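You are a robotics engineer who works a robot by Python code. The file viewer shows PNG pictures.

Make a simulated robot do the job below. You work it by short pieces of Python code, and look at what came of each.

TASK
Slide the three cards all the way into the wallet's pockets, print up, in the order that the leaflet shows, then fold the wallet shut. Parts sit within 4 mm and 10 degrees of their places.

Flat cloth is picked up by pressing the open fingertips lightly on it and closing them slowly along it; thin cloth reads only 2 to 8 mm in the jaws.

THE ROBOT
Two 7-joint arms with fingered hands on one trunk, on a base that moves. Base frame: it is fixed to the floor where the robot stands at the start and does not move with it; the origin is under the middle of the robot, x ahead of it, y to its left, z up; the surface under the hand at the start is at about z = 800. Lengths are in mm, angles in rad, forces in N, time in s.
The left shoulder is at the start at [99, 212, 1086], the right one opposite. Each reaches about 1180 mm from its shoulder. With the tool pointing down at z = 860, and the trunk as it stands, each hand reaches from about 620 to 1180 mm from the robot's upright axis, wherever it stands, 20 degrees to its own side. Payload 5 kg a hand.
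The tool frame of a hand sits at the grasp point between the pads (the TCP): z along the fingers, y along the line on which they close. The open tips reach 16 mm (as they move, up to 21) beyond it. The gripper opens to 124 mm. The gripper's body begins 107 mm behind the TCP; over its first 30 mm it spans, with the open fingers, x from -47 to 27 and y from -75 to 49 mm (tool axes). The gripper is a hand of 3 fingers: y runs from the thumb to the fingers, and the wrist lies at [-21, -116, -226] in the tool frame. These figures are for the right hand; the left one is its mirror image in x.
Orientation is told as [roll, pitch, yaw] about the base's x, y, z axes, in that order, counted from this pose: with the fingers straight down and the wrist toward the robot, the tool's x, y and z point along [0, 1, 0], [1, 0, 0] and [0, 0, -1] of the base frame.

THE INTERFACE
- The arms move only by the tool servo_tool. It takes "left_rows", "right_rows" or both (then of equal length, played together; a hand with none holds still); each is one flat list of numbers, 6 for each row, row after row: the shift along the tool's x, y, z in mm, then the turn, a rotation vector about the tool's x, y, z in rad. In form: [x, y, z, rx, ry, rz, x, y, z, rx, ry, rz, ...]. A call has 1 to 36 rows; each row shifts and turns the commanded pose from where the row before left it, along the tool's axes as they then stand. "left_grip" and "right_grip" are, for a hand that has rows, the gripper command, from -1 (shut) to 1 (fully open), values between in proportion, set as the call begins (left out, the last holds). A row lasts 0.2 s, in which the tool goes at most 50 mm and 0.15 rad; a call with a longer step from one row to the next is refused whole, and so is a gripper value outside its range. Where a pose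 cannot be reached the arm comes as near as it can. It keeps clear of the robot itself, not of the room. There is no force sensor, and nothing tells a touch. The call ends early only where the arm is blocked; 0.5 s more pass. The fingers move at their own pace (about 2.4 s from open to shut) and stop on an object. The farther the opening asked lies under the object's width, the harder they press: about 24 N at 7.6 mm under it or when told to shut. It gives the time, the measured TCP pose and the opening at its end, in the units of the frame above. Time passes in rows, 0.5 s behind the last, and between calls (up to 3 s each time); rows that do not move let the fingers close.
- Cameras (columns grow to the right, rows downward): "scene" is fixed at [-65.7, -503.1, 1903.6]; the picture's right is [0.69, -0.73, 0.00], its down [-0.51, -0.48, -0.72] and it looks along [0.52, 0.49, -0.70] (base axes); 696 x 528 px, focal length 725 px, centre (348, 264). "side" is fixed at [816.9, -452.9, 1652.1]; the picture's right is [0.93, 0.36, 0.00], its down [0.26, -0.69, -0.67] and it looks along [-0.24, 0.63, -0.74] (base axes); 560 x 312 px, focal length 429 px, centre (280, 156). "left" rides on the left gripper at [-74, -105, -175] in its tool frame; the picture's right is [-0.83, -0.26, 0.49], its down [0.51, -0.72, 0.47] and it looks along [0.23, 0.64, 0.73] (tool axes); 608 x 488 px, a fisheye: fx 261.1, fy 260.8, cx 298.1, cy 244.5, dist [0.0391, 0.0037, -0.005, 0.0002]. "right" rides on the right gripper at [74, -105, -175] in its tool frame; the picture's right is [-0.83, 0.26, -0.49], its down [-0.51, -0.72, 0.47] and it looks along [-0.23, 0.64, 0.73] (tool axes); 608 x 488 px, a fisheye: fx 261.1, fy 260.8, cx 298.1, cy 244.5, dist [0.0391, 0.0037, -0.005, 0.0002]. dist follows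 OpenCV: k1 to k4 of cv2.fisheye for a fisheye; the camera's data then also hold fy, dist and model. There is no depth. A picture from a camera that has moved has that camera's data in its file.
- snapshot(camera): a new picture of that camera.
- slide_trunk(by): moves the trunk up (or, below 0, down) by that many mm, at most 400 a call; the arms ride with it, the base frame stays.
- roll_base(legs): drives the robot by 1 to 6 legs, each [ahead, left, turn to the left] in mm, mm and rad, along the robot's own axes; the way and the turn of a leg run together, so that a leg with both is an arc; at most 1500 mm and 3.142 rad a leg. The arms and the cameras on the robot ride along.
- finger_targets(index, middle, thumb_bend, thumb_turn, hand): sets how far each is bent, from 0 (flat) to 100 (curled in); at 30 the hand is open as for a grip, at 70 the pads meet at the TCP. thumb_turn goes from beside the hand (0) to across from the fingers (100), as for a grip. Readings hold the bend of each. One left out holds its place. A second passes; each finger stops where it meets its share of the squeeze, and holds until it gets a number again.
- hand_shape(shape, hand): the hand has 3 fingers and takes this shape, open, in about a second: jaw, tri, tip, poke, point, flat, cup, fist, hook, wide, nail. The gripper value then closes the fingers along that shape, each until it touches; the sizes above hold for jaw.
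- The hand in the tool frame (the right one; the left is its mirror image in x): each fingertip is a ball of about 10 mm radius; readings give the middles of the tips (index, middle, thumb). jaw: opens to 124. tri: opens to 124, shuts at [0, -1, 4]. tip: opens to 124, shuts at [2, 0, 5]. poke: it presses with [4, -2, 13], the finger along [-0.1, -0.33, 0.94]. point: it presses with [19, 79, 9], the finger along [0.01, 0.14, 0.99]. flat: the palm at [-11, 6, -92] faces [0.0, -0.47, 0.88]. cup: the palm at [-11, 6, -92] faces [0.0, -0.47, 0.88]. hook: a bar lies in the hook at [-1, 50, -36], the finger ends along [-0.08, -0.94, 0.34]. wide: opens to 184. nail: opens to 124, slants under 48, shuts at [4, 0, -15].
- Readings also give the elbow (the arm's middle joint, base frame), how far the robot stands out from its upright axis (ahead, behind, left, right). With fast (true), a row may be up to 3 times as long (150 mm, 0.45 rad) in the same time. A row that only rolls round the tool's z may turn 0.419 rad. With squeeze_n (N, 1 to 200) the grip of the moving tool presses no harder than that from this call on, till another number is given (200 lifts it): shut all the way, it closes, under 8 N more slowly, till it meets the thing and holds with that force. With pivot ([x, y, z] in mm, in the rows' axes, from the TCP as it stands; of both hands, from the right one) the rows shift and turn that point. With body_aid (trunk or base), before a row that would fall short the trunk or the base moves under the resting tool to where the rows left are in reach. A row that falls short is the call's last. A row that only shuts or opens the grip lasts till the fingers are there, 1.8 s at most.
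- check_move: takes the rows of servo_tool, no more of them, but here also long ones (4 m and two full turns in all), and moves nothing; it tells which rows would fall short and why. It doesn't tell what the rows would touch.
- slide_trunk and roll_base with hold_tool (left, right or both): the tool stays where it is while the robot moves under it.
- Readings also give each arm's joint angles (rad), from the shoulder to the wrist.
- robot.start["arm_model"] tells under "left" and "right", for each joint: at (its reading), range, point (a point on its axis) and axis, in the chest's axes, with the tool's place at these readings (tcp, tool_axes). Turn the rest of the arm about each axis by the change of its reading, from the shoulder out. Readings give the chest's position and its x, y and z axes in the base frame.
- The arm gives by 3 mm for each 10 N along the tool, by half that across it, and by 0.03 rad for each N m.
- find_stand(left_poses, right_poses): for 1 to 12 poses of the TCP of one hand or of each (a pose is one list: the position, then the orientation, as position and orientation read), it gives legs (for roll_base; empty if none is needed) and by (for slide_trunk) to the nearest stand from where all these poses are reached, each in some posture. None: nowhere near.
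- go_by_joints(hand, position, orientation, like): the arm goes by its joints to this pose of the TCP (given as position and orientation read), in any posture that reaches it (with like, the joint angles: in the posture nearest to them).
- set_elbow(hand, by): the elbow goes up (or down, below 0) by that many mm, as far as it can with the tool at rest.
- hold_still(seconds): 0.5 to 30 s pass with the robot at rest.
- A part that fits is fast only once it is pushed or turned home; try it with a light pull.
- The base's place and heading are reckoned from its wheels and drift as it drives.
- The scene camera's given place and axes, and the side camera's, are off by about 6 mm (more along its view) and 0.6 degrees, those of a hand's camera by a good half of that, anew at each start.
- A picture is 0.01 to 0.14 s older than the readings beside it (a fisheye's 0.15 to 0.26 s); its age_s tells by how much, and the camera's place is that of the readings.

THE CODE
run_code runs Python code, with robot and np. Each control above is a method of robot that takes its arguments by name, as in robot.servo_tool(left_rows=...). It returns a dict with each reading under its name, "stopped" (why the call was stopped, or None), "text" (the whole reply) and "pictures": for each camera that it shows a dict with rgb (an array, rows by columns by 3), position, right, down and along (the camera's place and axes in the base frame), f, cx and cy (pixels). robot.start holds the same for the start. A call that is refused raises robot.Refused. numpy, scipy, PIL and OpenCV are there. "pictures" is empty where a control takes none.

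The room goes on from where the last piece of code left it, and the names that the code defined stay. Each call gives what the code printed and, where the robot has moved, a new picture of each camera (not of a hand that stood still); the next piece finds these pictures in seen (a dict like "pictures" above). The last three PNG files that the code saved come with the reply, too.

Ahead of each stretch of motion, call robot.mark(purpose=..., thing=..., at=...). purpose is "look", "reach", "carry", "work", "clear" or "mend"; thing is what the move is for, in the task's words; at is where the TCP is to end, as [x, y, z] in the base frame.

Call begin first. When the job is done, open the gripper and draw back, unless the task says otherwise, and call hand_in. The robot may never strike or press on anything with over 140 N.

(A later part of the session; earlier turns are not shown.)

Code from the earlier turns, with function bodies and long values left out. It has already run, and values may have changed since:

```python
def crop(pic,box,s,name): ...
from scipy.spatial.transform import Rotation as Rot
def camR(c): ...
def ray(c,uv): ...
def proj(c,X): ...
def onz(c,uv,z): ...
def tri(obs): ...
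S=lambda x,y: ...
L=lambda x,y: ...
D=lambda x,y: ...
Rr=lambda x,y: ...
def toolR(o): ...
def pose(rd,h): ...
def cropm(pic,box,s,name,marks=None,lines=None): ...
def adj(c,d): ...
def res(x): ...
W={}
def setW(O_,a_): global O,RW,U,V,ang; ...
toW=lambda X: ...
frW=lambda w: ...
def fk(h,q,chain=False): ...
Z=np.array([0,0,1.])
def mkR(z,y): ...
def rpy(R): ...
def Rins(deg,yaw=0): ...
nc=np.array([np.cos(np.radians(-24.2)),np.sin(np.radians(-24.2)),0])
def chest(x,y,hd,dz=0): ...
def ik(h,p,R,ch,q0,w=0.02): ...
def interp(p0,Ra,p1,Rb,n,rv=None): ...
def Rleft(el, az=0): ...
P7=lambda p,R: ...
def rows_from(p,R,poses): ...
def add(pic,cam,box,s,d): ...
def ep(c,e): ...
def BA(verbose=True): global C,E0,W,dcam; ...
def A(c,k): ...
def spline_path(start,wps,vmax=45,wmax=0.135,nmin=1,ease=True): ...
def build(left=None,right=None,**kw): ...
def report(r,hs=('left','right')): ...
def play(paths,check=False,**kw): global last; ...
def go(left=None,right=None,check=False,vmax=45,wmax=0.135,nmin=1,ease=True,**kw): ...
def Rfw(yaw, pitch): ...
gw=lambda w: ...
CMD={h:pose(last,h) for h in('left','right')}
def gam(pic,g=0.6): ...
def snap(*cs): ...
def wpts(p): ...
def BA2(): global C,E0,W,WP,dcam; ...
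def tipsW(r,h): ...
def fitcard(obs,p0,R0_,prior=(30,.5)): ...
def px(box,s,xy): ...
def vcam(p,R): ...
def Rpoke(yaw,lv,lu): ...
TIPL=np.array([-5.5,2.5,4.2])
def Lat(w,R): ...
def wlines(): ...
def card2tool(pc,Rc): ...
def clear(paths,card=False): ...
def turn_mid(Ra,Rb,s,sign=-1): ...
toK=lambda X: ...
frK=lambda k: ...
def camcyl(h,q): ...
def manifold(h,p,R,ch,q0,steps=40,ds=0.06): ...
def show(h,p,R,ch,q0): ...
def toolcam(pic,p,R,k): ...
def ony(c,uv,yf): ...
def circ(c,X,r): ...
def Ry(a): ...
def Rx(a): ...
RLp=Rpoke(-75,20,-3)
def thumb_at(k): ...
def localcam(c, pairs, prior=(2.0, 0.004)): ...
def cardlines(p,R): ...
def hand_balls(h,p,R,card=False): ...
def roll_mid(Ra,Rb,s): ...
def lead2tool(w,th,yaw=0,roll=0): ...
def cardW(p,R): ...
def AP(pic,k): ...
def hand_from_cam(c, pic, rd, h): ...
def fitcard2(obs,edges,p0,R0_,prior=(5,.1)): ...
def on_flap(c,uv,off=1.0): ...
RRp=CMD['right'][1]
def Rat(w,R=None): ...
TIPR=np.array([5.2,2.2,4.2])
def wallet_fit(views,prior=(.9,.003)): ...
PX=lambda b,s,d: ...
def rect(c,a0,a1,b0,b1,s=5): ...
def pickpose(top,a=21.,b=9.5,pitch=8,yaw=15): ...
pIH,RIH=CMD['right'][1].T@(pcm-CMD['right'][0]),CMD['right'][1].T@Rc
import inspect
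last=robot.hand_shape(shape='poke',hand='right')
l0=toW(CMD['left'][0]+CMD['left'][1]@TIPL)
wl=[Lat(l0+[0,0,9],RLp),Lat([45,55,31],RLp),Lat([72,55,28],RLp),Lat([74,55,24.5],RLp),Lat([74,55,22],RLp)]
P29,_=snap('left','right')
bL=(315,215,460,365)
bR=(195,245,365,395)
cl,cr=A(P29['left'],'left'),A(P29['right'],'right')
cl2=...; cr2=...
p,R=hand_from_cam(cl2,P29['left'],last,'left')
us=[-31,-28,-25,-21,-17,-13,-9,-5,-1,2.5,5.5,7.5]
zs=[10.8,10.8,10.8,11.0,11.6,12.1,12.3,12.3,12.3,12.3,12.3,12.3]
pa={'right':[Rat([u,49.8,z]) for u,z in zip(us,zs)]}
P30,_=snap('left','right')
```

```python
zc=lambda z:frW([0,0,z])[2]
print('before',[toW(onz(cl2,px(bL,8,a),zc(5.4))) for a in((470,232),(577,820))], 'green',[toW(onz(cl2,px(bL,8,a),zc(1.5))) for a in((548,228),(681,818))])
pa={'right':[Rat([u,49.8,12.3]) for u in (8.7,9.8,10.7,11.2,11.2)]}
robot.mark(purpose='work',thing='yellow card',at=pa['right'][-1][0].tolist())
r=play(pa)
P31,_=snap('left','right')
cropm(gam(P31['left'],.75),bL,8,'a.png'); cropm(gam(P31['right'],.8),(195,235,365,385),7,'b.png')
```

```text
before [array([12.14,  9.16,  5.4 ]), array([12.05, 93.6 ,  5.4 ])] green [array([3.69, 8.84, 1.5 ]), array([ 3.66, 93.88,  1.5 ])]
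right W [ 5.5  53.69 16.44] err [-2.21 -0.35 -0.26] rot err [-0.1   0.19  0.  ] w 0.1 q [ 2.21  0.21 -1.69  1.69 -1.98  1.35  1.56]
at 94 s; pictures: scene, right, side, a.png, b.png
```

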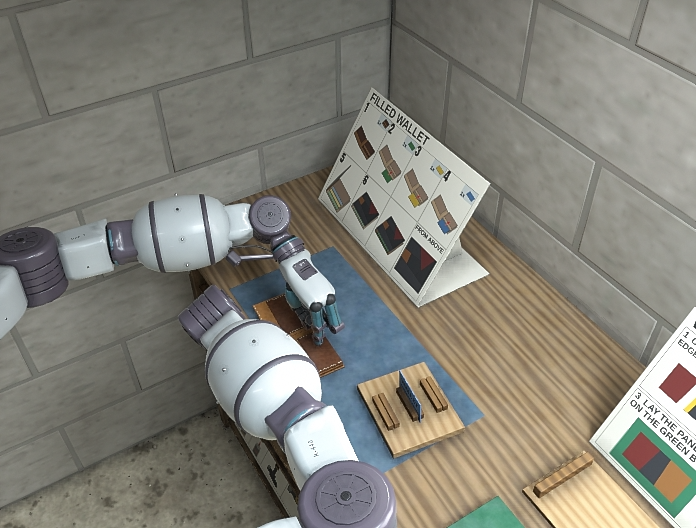

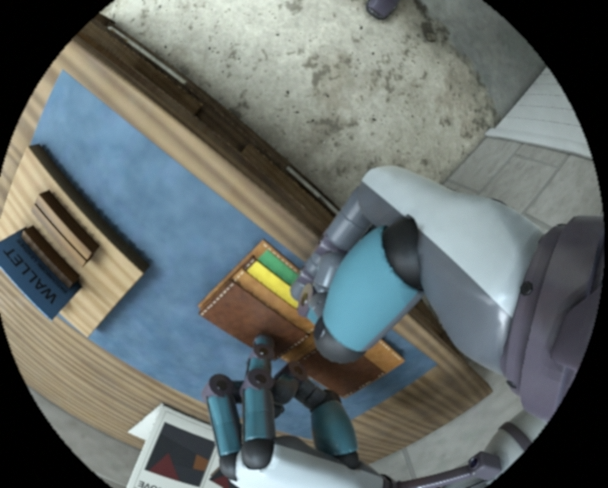

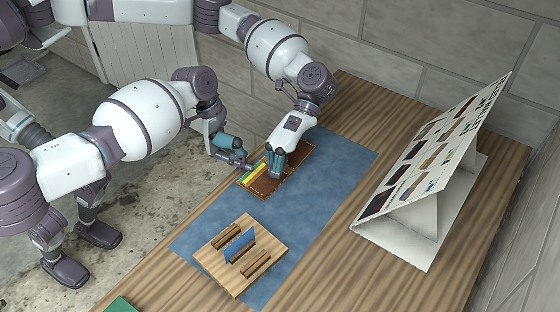

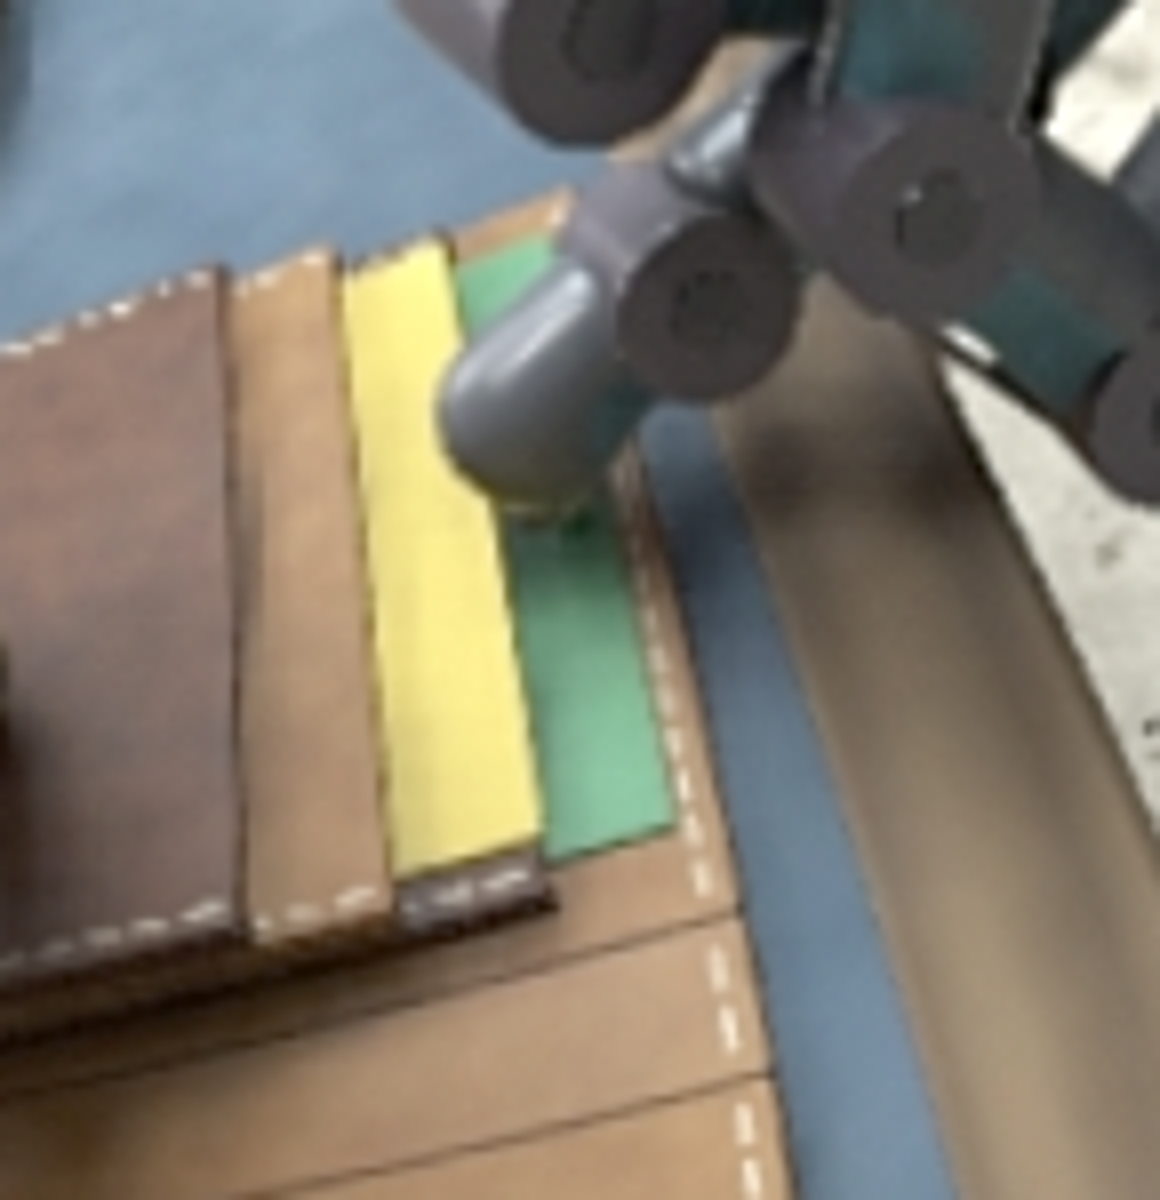

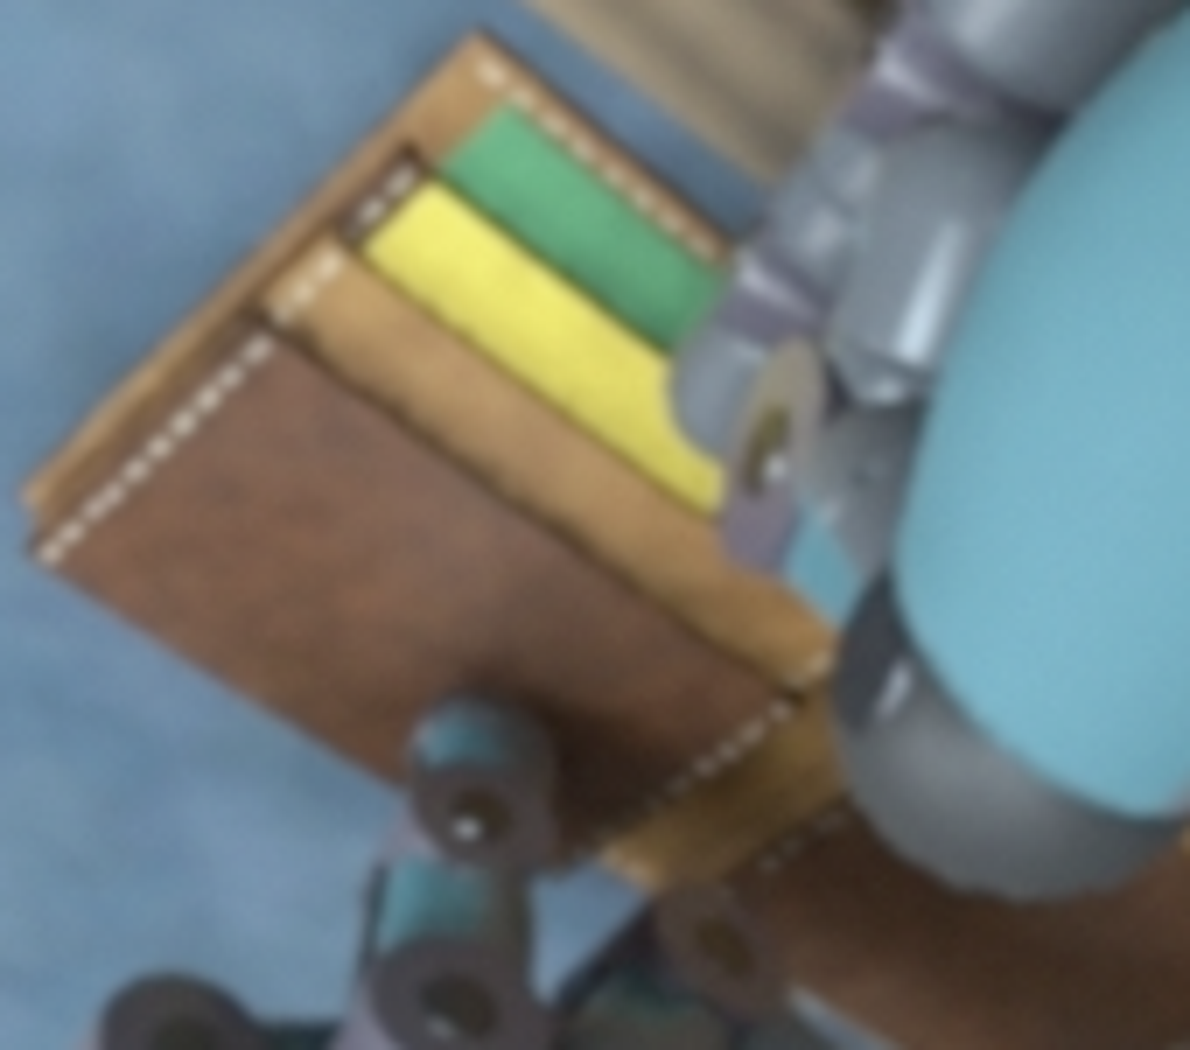

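```python
print('after',[toW(onz(cl2,px(bL,8,a),zc(5.4))) for a in((438,240),(539,831))], 'green',[toW(onz(cl2,px(bL,8,a),zc(1.5))) for a in((676,822),)])
import cv2
def shift(a,b,box):
    f=lambda p:cv2.cvtColor(p['rgb'][box[1]:box[3],box[0]:box[2]],cv2.COLOR_RGB2GRAY).astype(np.float32)
    M=np.eye(2,3,dtype=np.float32); cv2.findTransformECC(f(a),f(b),M,cv2.MOTION_TRANSLATION); return M[:,2].round(2)
for nm,bx in(('wallet',(325,340,420,390)),('wallet2',(318,240,356,335)),('rack',(250,170,330,230)),('table edge',(425,300,480,400))):
    print(nm,shift(P29['left'],P30['left'],bx),shift(P30['left'],P31['left'],bx))
print(cl2['position'],A(P31['left'],'left')['position'],A(P29['left'],'left')['position'])
```

```text
after [array([16.11,  8.34,  5.4 ]), array([15.56, 93.54,  5.4 ])] green [array([ 4.16, 94.13,  1.5 ])]
wallet [0.05 0.58] [-0.51  0.44]
wallet2 [-0.01  0.4 ] [-0.27  0.57]
rack [ 0.03 -0.01] [-0.05  0.25]
table edge [0.08 0.22] [-0.55  0.24]
[515.31 349.93 957.64] [517.15 348.58 958.14] [515.35 350.48 957.63]
at 94 s; pictures: none, as the robot has not moved
```

```python
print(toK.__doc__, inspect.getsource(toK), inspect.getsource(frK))
topB=(W['blu TL']+W['blu TR'])/2; topB[2]=873.4
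print('top K',toK(topB),toK(W['blu TL']),toK(W['blu BL']),toK(W['blu TR']),toK(W['blu BR']))
pp,Rp,Rc=pickpose(topB,a=20,b=13,pitch=12)
print(toW(pp),Rp, 'tips',[toK(pp+Rp@np.array(t)) for t in([8,10,5],[-16,10,5],[0,-11,4])])
print(pIH,Rot.from_matrix(RIH).as_rotvec(degrees=True))
Ps,_=snap('side','scene')
cs=A(Ps['side'],'side'); cc=A(Ps['scene'],'scene')
ks=['blu TL','blu TR','blu BL','blu BR','rack nearL','rack farL','rack farR','rack nearR']
cropm(Ps['side'],(185,205,295,305),9,'a.png',marks=[proj(cs,W[k])[0] for k in ks]); cropm(Ps['scene'],(350,350,475,465),8,'b.png',marks=[proj(cc,W[k])[0] for k in ks])
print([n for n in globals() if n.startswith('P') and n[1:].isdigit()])
```

```text
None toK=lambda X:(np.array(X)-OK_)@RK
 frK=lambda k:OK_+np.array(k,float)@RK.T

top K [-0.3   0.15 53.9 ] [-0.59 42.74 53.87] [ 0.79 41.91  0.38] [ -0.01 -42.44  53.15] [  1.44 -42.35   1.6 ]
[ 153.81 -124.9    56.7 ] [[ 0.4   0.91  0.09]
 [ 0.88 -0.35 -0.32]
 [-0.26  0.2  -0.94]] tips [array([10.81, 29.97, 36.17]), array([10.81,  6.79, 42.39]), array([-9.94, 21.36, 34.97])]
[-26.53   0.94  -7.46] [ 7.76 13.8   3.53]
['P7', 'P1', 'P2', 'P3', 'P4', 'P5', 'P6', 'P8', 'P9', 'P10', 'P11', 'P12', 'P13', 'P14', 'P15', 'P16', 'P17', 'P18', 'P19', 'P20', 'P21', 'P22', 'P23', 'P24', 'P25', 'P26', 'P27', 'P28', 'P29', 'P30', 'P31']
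at 94 s; pictures: a.png, b.png
```

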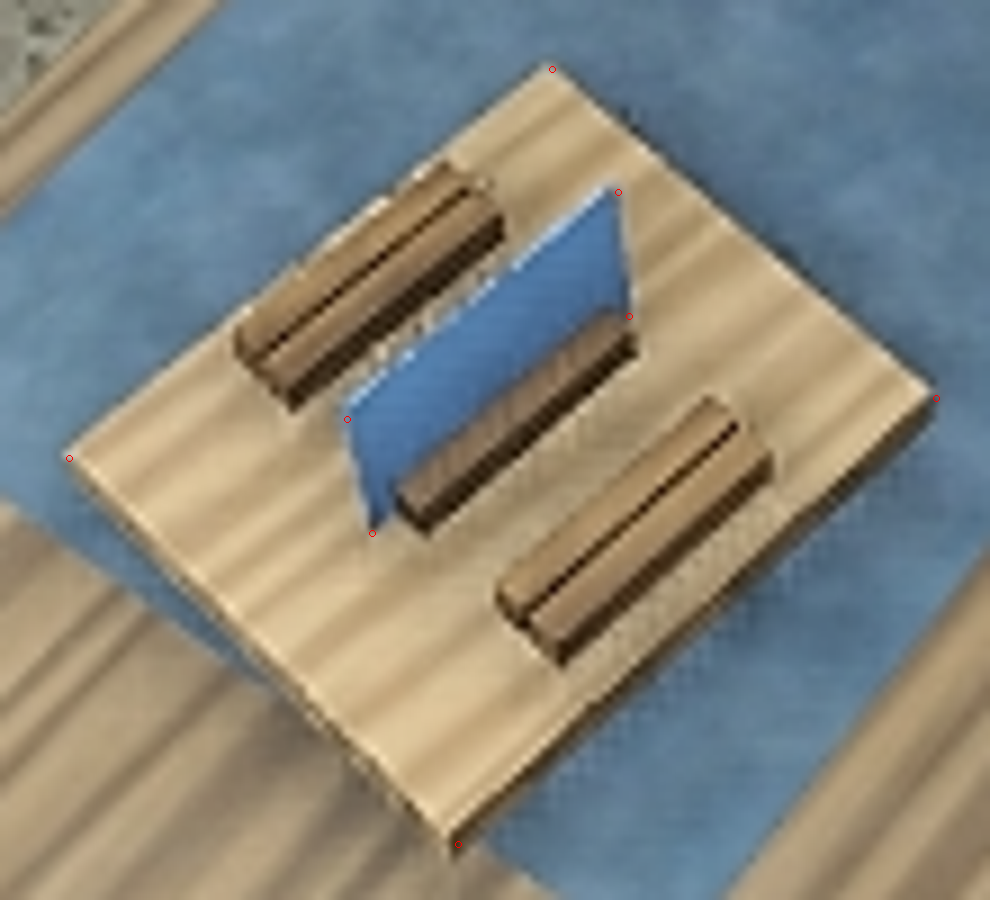

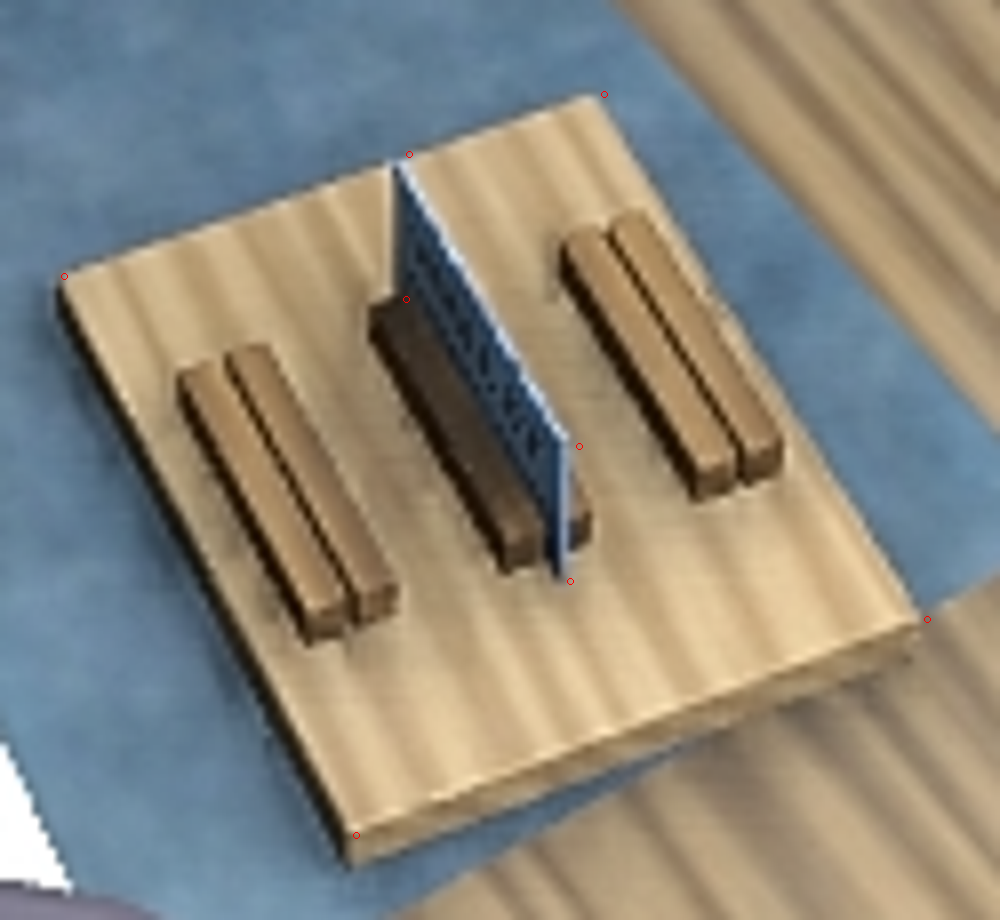

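```python
pa={'right':[Rat([11.2,49.8,13.0]),Rat([11.9,49.8,13.0]),Rat([12.4,49.8,13.0]),Rat([12.4,49.8,13.0])]}
robot.mark(purpose='work',thing='yellow card',at=pa['right'][-1][0].tolist())
r=play(pa)
P32,_=snap('left')
robot.mark(purpose='clear',thing='yellow card',at=Rat([-38,38,48])[0].tolist())
r=go(right=[Rat([4,49.5,16]),Rat([-38,38,48])],vmax=25)
P33,_=snap('left','right')
for nm,bx in(('wallet',(325,340,420,390)),('wallet2',(318,240,356,335)),('rack',(250,170,330,230))):
    print(nm,shift(P31['left'],P32['left'],bx),shift(P32['left'],P33['left'],bx))
cropm(gam(P32['left'],.75),bL,8,'a.png'); cropm(gam(P33['left'],.75),bL,8,'b.png')
```

```text
right W [ 7.11 53.56 17.44] err [-1.8  -0.47  0.04] rot err [-0.1   0.19  0.  ] w 0.1 q [ 2.21  0.21 -1.69  1.69 -1.98  1.35  1.56]
right W [-41.77  41.66  51.84] err [-0.27 -0.58 -0.56] rot err [-0.13  0.19  0.13] w 0.1 q [ 2.26  0.23 -1.66  1.83 -1.95  1.42  1.66]
wallet [-0.81 -1.35] [0.54 1.09]
wallet2 [-0.5  -1.11] [0.29 0.83]
rack [-0.19 -0.33] [0.07 0.08]
at 96 s; pictures: scene, right, side, a.png, b.png
```

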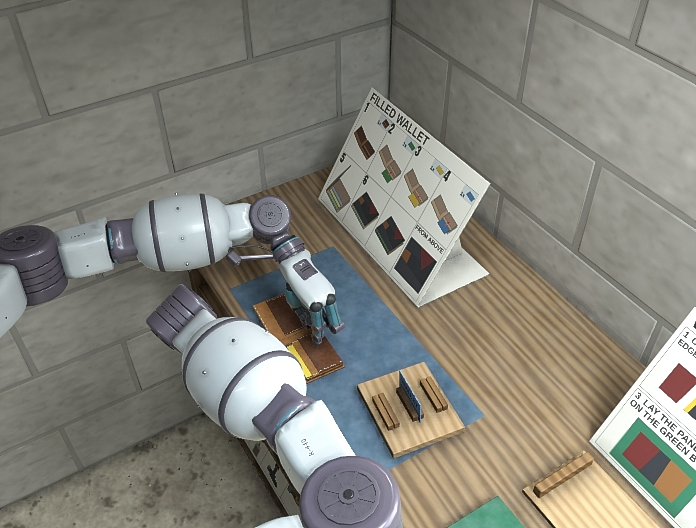

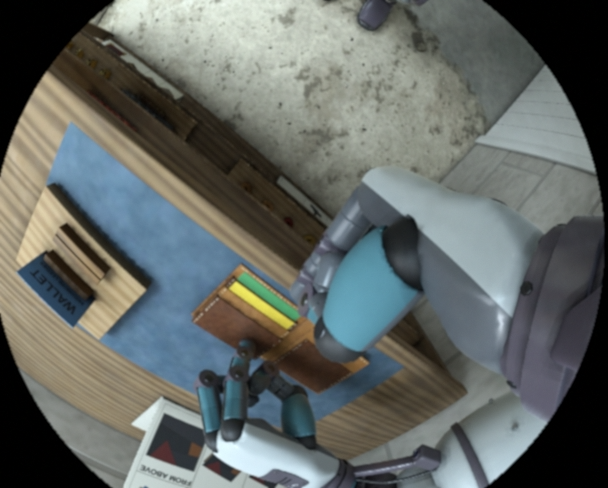

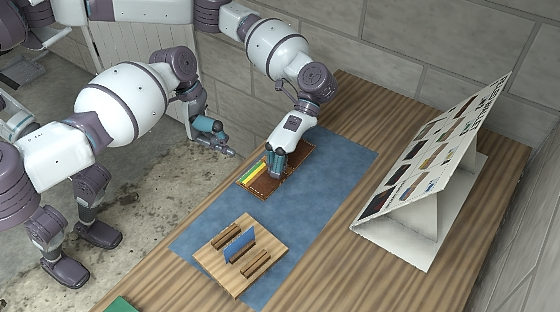

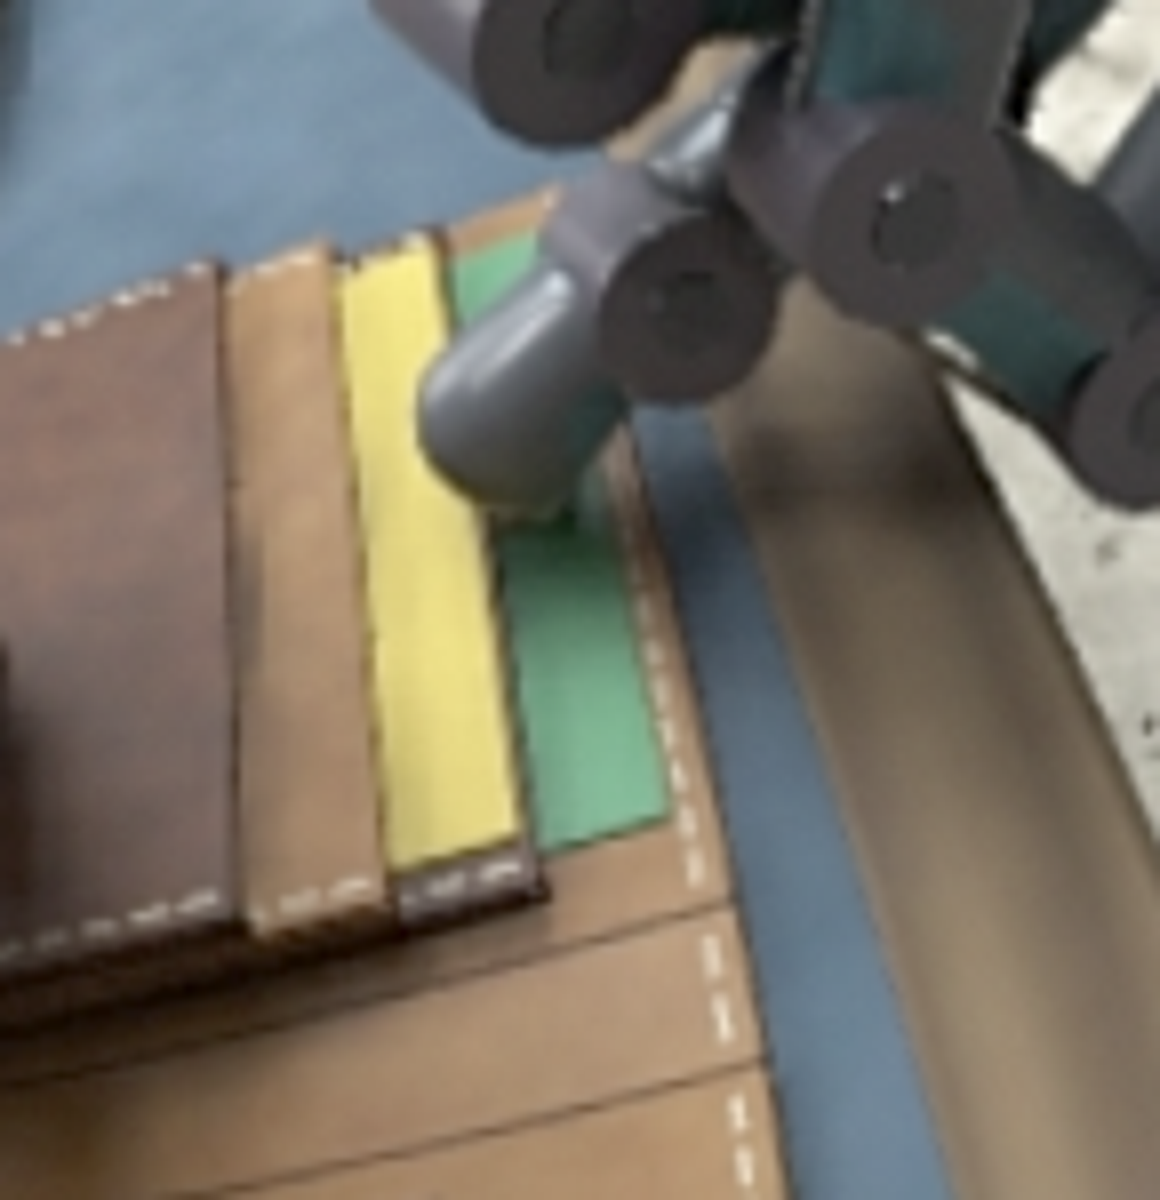

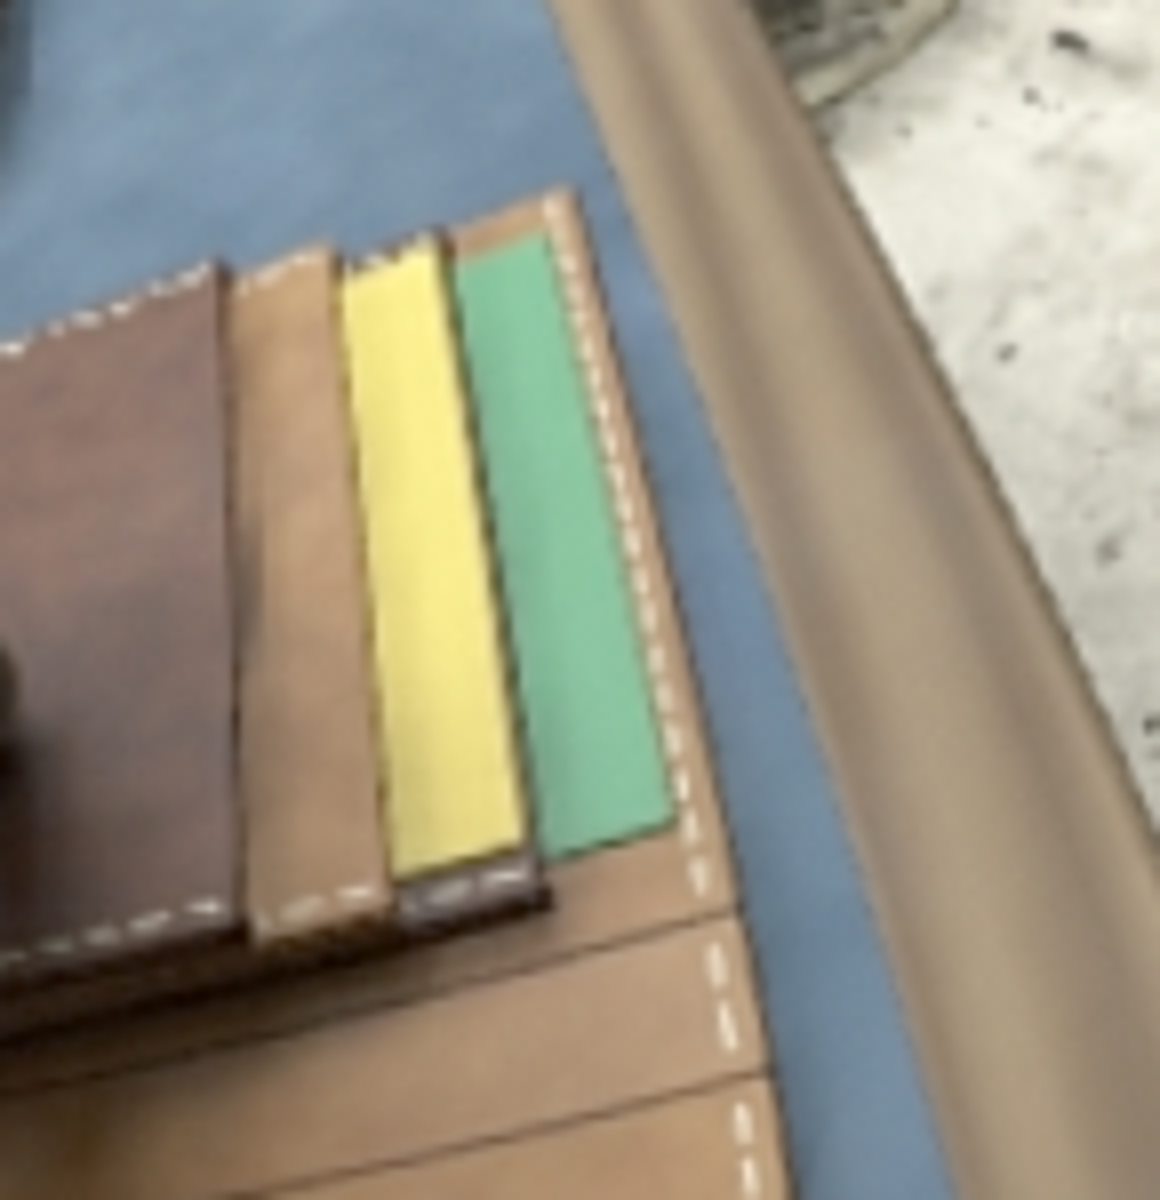

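```python
print('yellow',[toW(onz(cl2,px(bL,8,a),zc(5.4))) for a in((428,244),(522,838))], 'green',[toW(onz(cl2,px(bL,8,a),zc(1.5))) for a in((546,230),(676,822))])
topB=frK([-1.5,0.2,53.9]); topB[2]=873.4
ppB,RpB,RcB=pickpose(topB,a=20,b=13,pitch=12)
Ra=CMD['right'][1]
above=ppB+Z*36
wr=[(frW([-5,-20,92]),roll_mid(RpB,Ra,.72)),(frW([70,-80,112]),roll_mid(RpB,Ra,.36)),(above+Z*12-U*12,roll_mid(RpB,Ra,.06)),(above,RpB)]
pa=build(None,wr,vmax=45,wmax=0.145); print(len(pa['right']))
clear(pa); play(pa,check=True)
print([toW(p).round() for p,R in pa['right']])
```

```text
yellow [array([17.39,  8.35,  5.4 ]), array([17.16, 93.74,  5.4 ])] green [array([3.98, 9.06, 1.5 ]), array([ 4.16, 94.13,  1.5 ])]
24
hand-hand, left low, right low, over cards [(91, 8, 25, None), (88, 8, 31, None), (85, 8, 39, None), (83, 8, 47, None), (82, 8, 56, None), (83, 8, 64, None), (84, 8, 71, None), (86, 8, 78, None), (85, 8, 85, None), (85, 8, 88, None), (85, 8, 91, None), (86, 8, 94, None), (87, 8, 96, None), (90, 8, 97, None), (94, 8, 97, None), (98, 8, 97, 111), (102, 8, 97, 62), (108, 8, 96, 26), (114, 8, 95, 25), (110, 8, 93, 23), (102, 8, 91, 21), (93, 8, 88, 18), (84, 8, 81, 11), (80, 8, 78, 8)]
24 every row is in reach
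right fingertips at the last pose, as now bent (base frame): [[585.0, -12.0, 892.0], [568.0, -7.0, 953.0], [576.0, 9.0, 941.0]]
[array([-40.,  39.,  55.]), array([-37.,  31.,  60.]), array([-31.,  21.,  68.]), array([-26.,  10.,  75.]), array([-19.,   0.,  81.]), array([-13.,  -9.,  87.]), array([ -6., -19.,  91.]), array([  1., -27.,  95.]), array([  9., -36.,  99.]), array([ 18., -44., 102.]), array([ 28., -51., 105.]), array([ 38., -58., 108.]), array([ 49., -65., 110.]), array([ 59., -72., 111.]), array([ 69., -79., 112.]), array([ 80., -87., 112.]), array([ 90., -96., 111.]), array([ 102., -104.,  111.]), array([ 113., -112.,  110.]), array([ 124., -119.,  108.]), array([ 134., -123.,  106.]), array([ 144., -125.,  103.]), array([ 150., -125.,   96.]), array([ 153., -125.,   93.])]
at 96 s; pictures: scene, side
```

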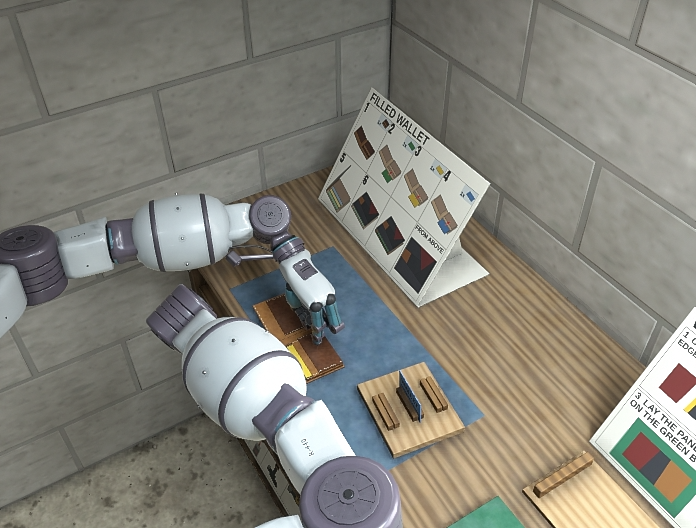

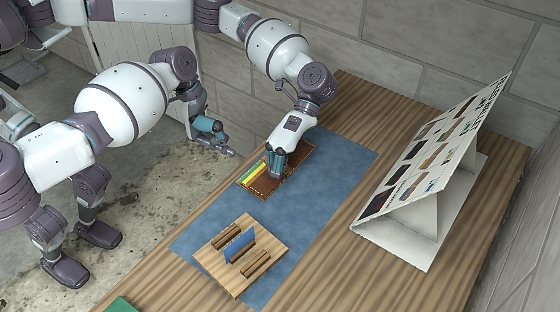

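```python
robot.mark(purpose='reach',thing='blue card',at=ppB.tolist())
last=robot.hand_shape(shape='jaw',hand='right')
r=play(pa,right_grip=gw(12))
P34,_=snap('left','right','side')
print(r['right_fingertips'], toK(tipsW(r,'right')))
cr=A(P34['right'],'right'); cl=A(P34['left'],'left')
ks=['blu TL','blu TR','blu BL','blu BR','rack nearL','rack farL','rack farR','rack nearR']
bR=(200,220,400,400); bL2=(220,130,360,250)
cropm(gam(P34['right'],.8),bR,6,'a.png',marks=[proj(cr,W[k])[0] for k in ks]); cropm(gam(P34['left'],.75),bL2,8,'b.png',marks=[proj(cl,W[k])[0] for k in ks])
```

```text
right W [ 153.   -125.49   93.94] err [ 0.38 -0.79  1.24] rot err [-0.26  0.03  0.03] w 11.8 q [ 2.6   0.3  -2.12  1.59 -2.07  1.38 -1.56]
[[7.3, 14.9, 5.2], [-14.9, 15.5, 5.1], [0.1, -16.6, 3.2]] [[ 14.91  28.8   74.36]
 [ 15.49   7.45  80.42]
 [-16.31  20.63  71.82]]
at 102 s; pictures: scene, right, side, a.png, b.png
```

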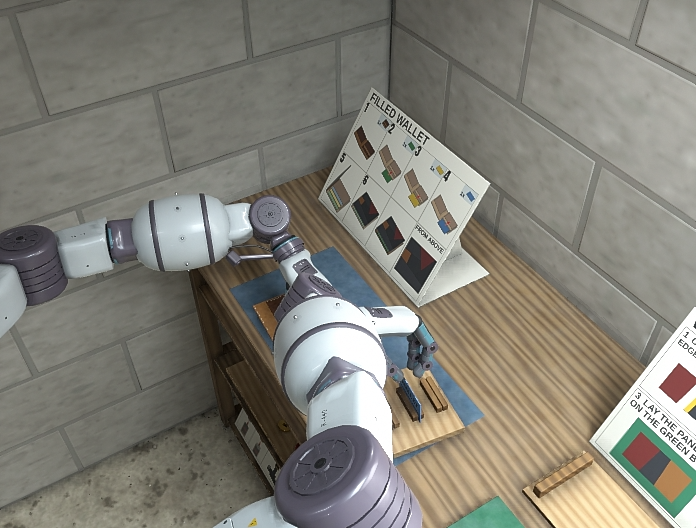

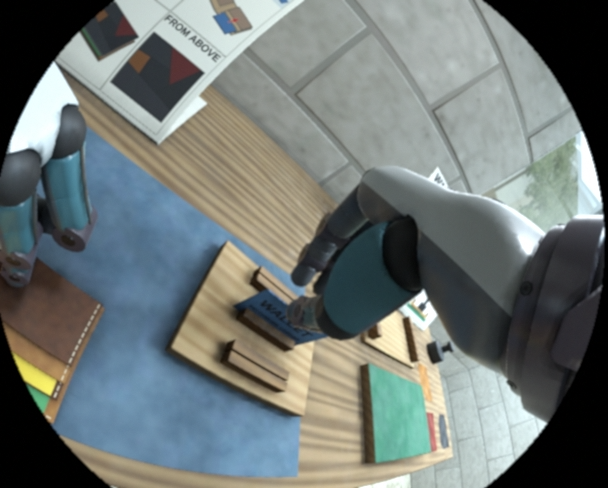

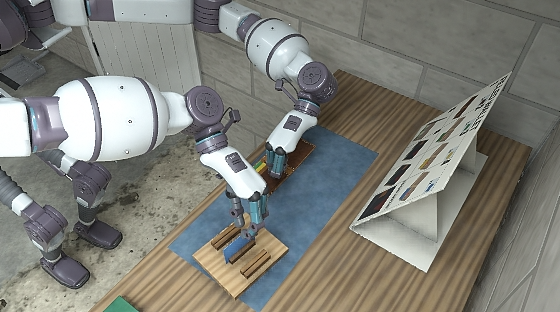

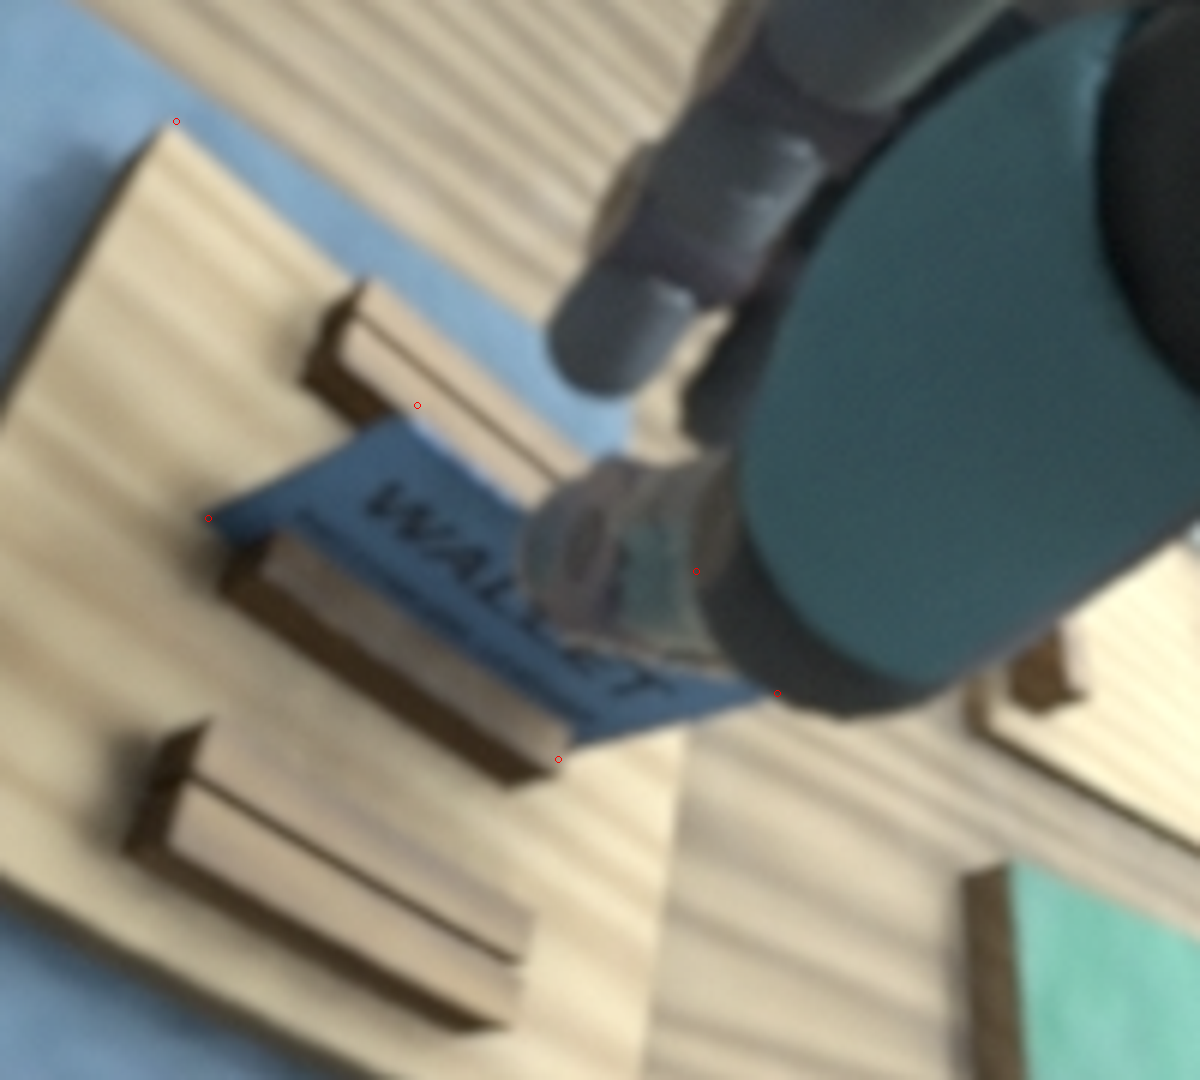

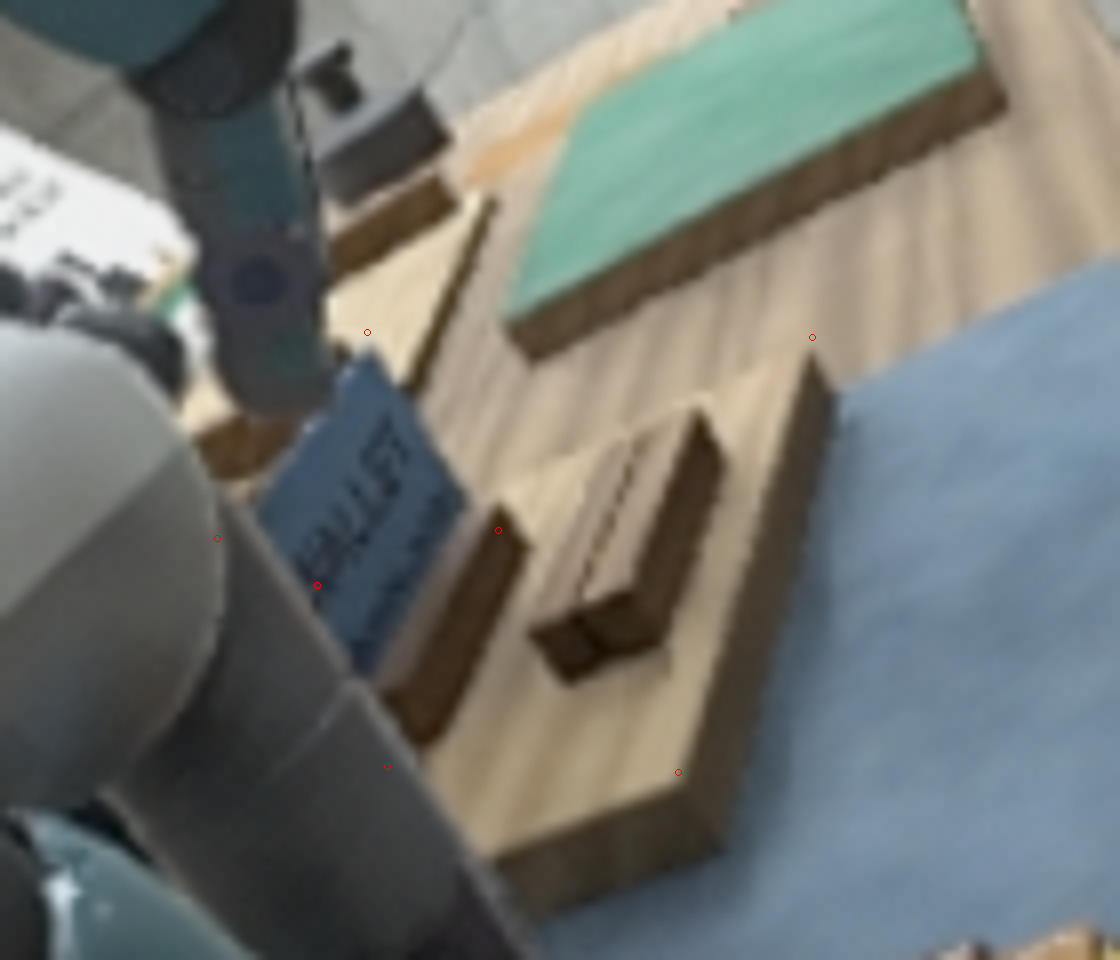

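```python
ppB2=ppB-nc*0.4-Z*0.4
r=go(right=[(ppB2,RpB)],vmax=14)
print(toK(tipsW(r,'right')))
r=play({'right':[CMD['right']]*3},right_grip=-1)
print(r['right_fingertips'],r['right_bend'],toK(tipsW(r,'right')))
P35,_=snap('right')
cropm(gam(P35['right'],.8),bR,6,'a.png')
robot.mark(purpose='carry',thing='blue card',at=(ppB2+Z*32).tolist())
r=go(right=[(ppB2+Z*32,RpB)],vmax=10)
print(r['right_fingertips'],r['right_bend'])
P36,_=snap('left','right','side','scene')
cropm(gam(P36['right'],.8),bR,6,'b.png'); cropm(gam(P36['left'],.75),bL2,8,'c.png')
```

```text
right W [ 151.73 -124.43   56.24] err [-0.5   0.23 -0.06] rot err [-0.27 -0.14 -0.03] w 11.8 q [ 2.56  0.3  -2.14  1.59 -2.11  1.37 -1.52]
[[ 13.54  29.7   36.71]
 [ 14.07   8.34  42.76]
 [-17.69  21.56  34.08]]
right W [ 151.89 -123.95   55.74] err [-0.33  0.7  -0.56] rot err [-0.27 -0.14 -0.03] w 0.1 q [ 2.56  0.3  -2.14  1.59 -2.11  1.36 -1.52]
[[6.4, 7.4, 4.8], [-14.4, 8.1, 4.0], [0.0, -8.4, 2.0]] [70.0, 70.0, 70.0, 100.0] [[ 6.23 29.01 35.3 ]
 [ 6.72  9.19 41.66]
 [-9.81 22.7  36.4 ]]
right W [ 150.47 -125.45   86.94] err [-1.76 -0.79 -1.36] rot err [-0.27 -0.14 -0.03] w 0.1 q [ 2.59  0.3  -2.12  1.59 -2.08  1.38 -1.55]
[[8.2, 6.9, 4.5], [-16.6, 7.2, 3.8], [0.0, -8.4, 2.0]] [70.0, 71.0, 70.0, 100.0]
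at 106 s; pictures: scene, right, side, a.png, b.png, c.png
```

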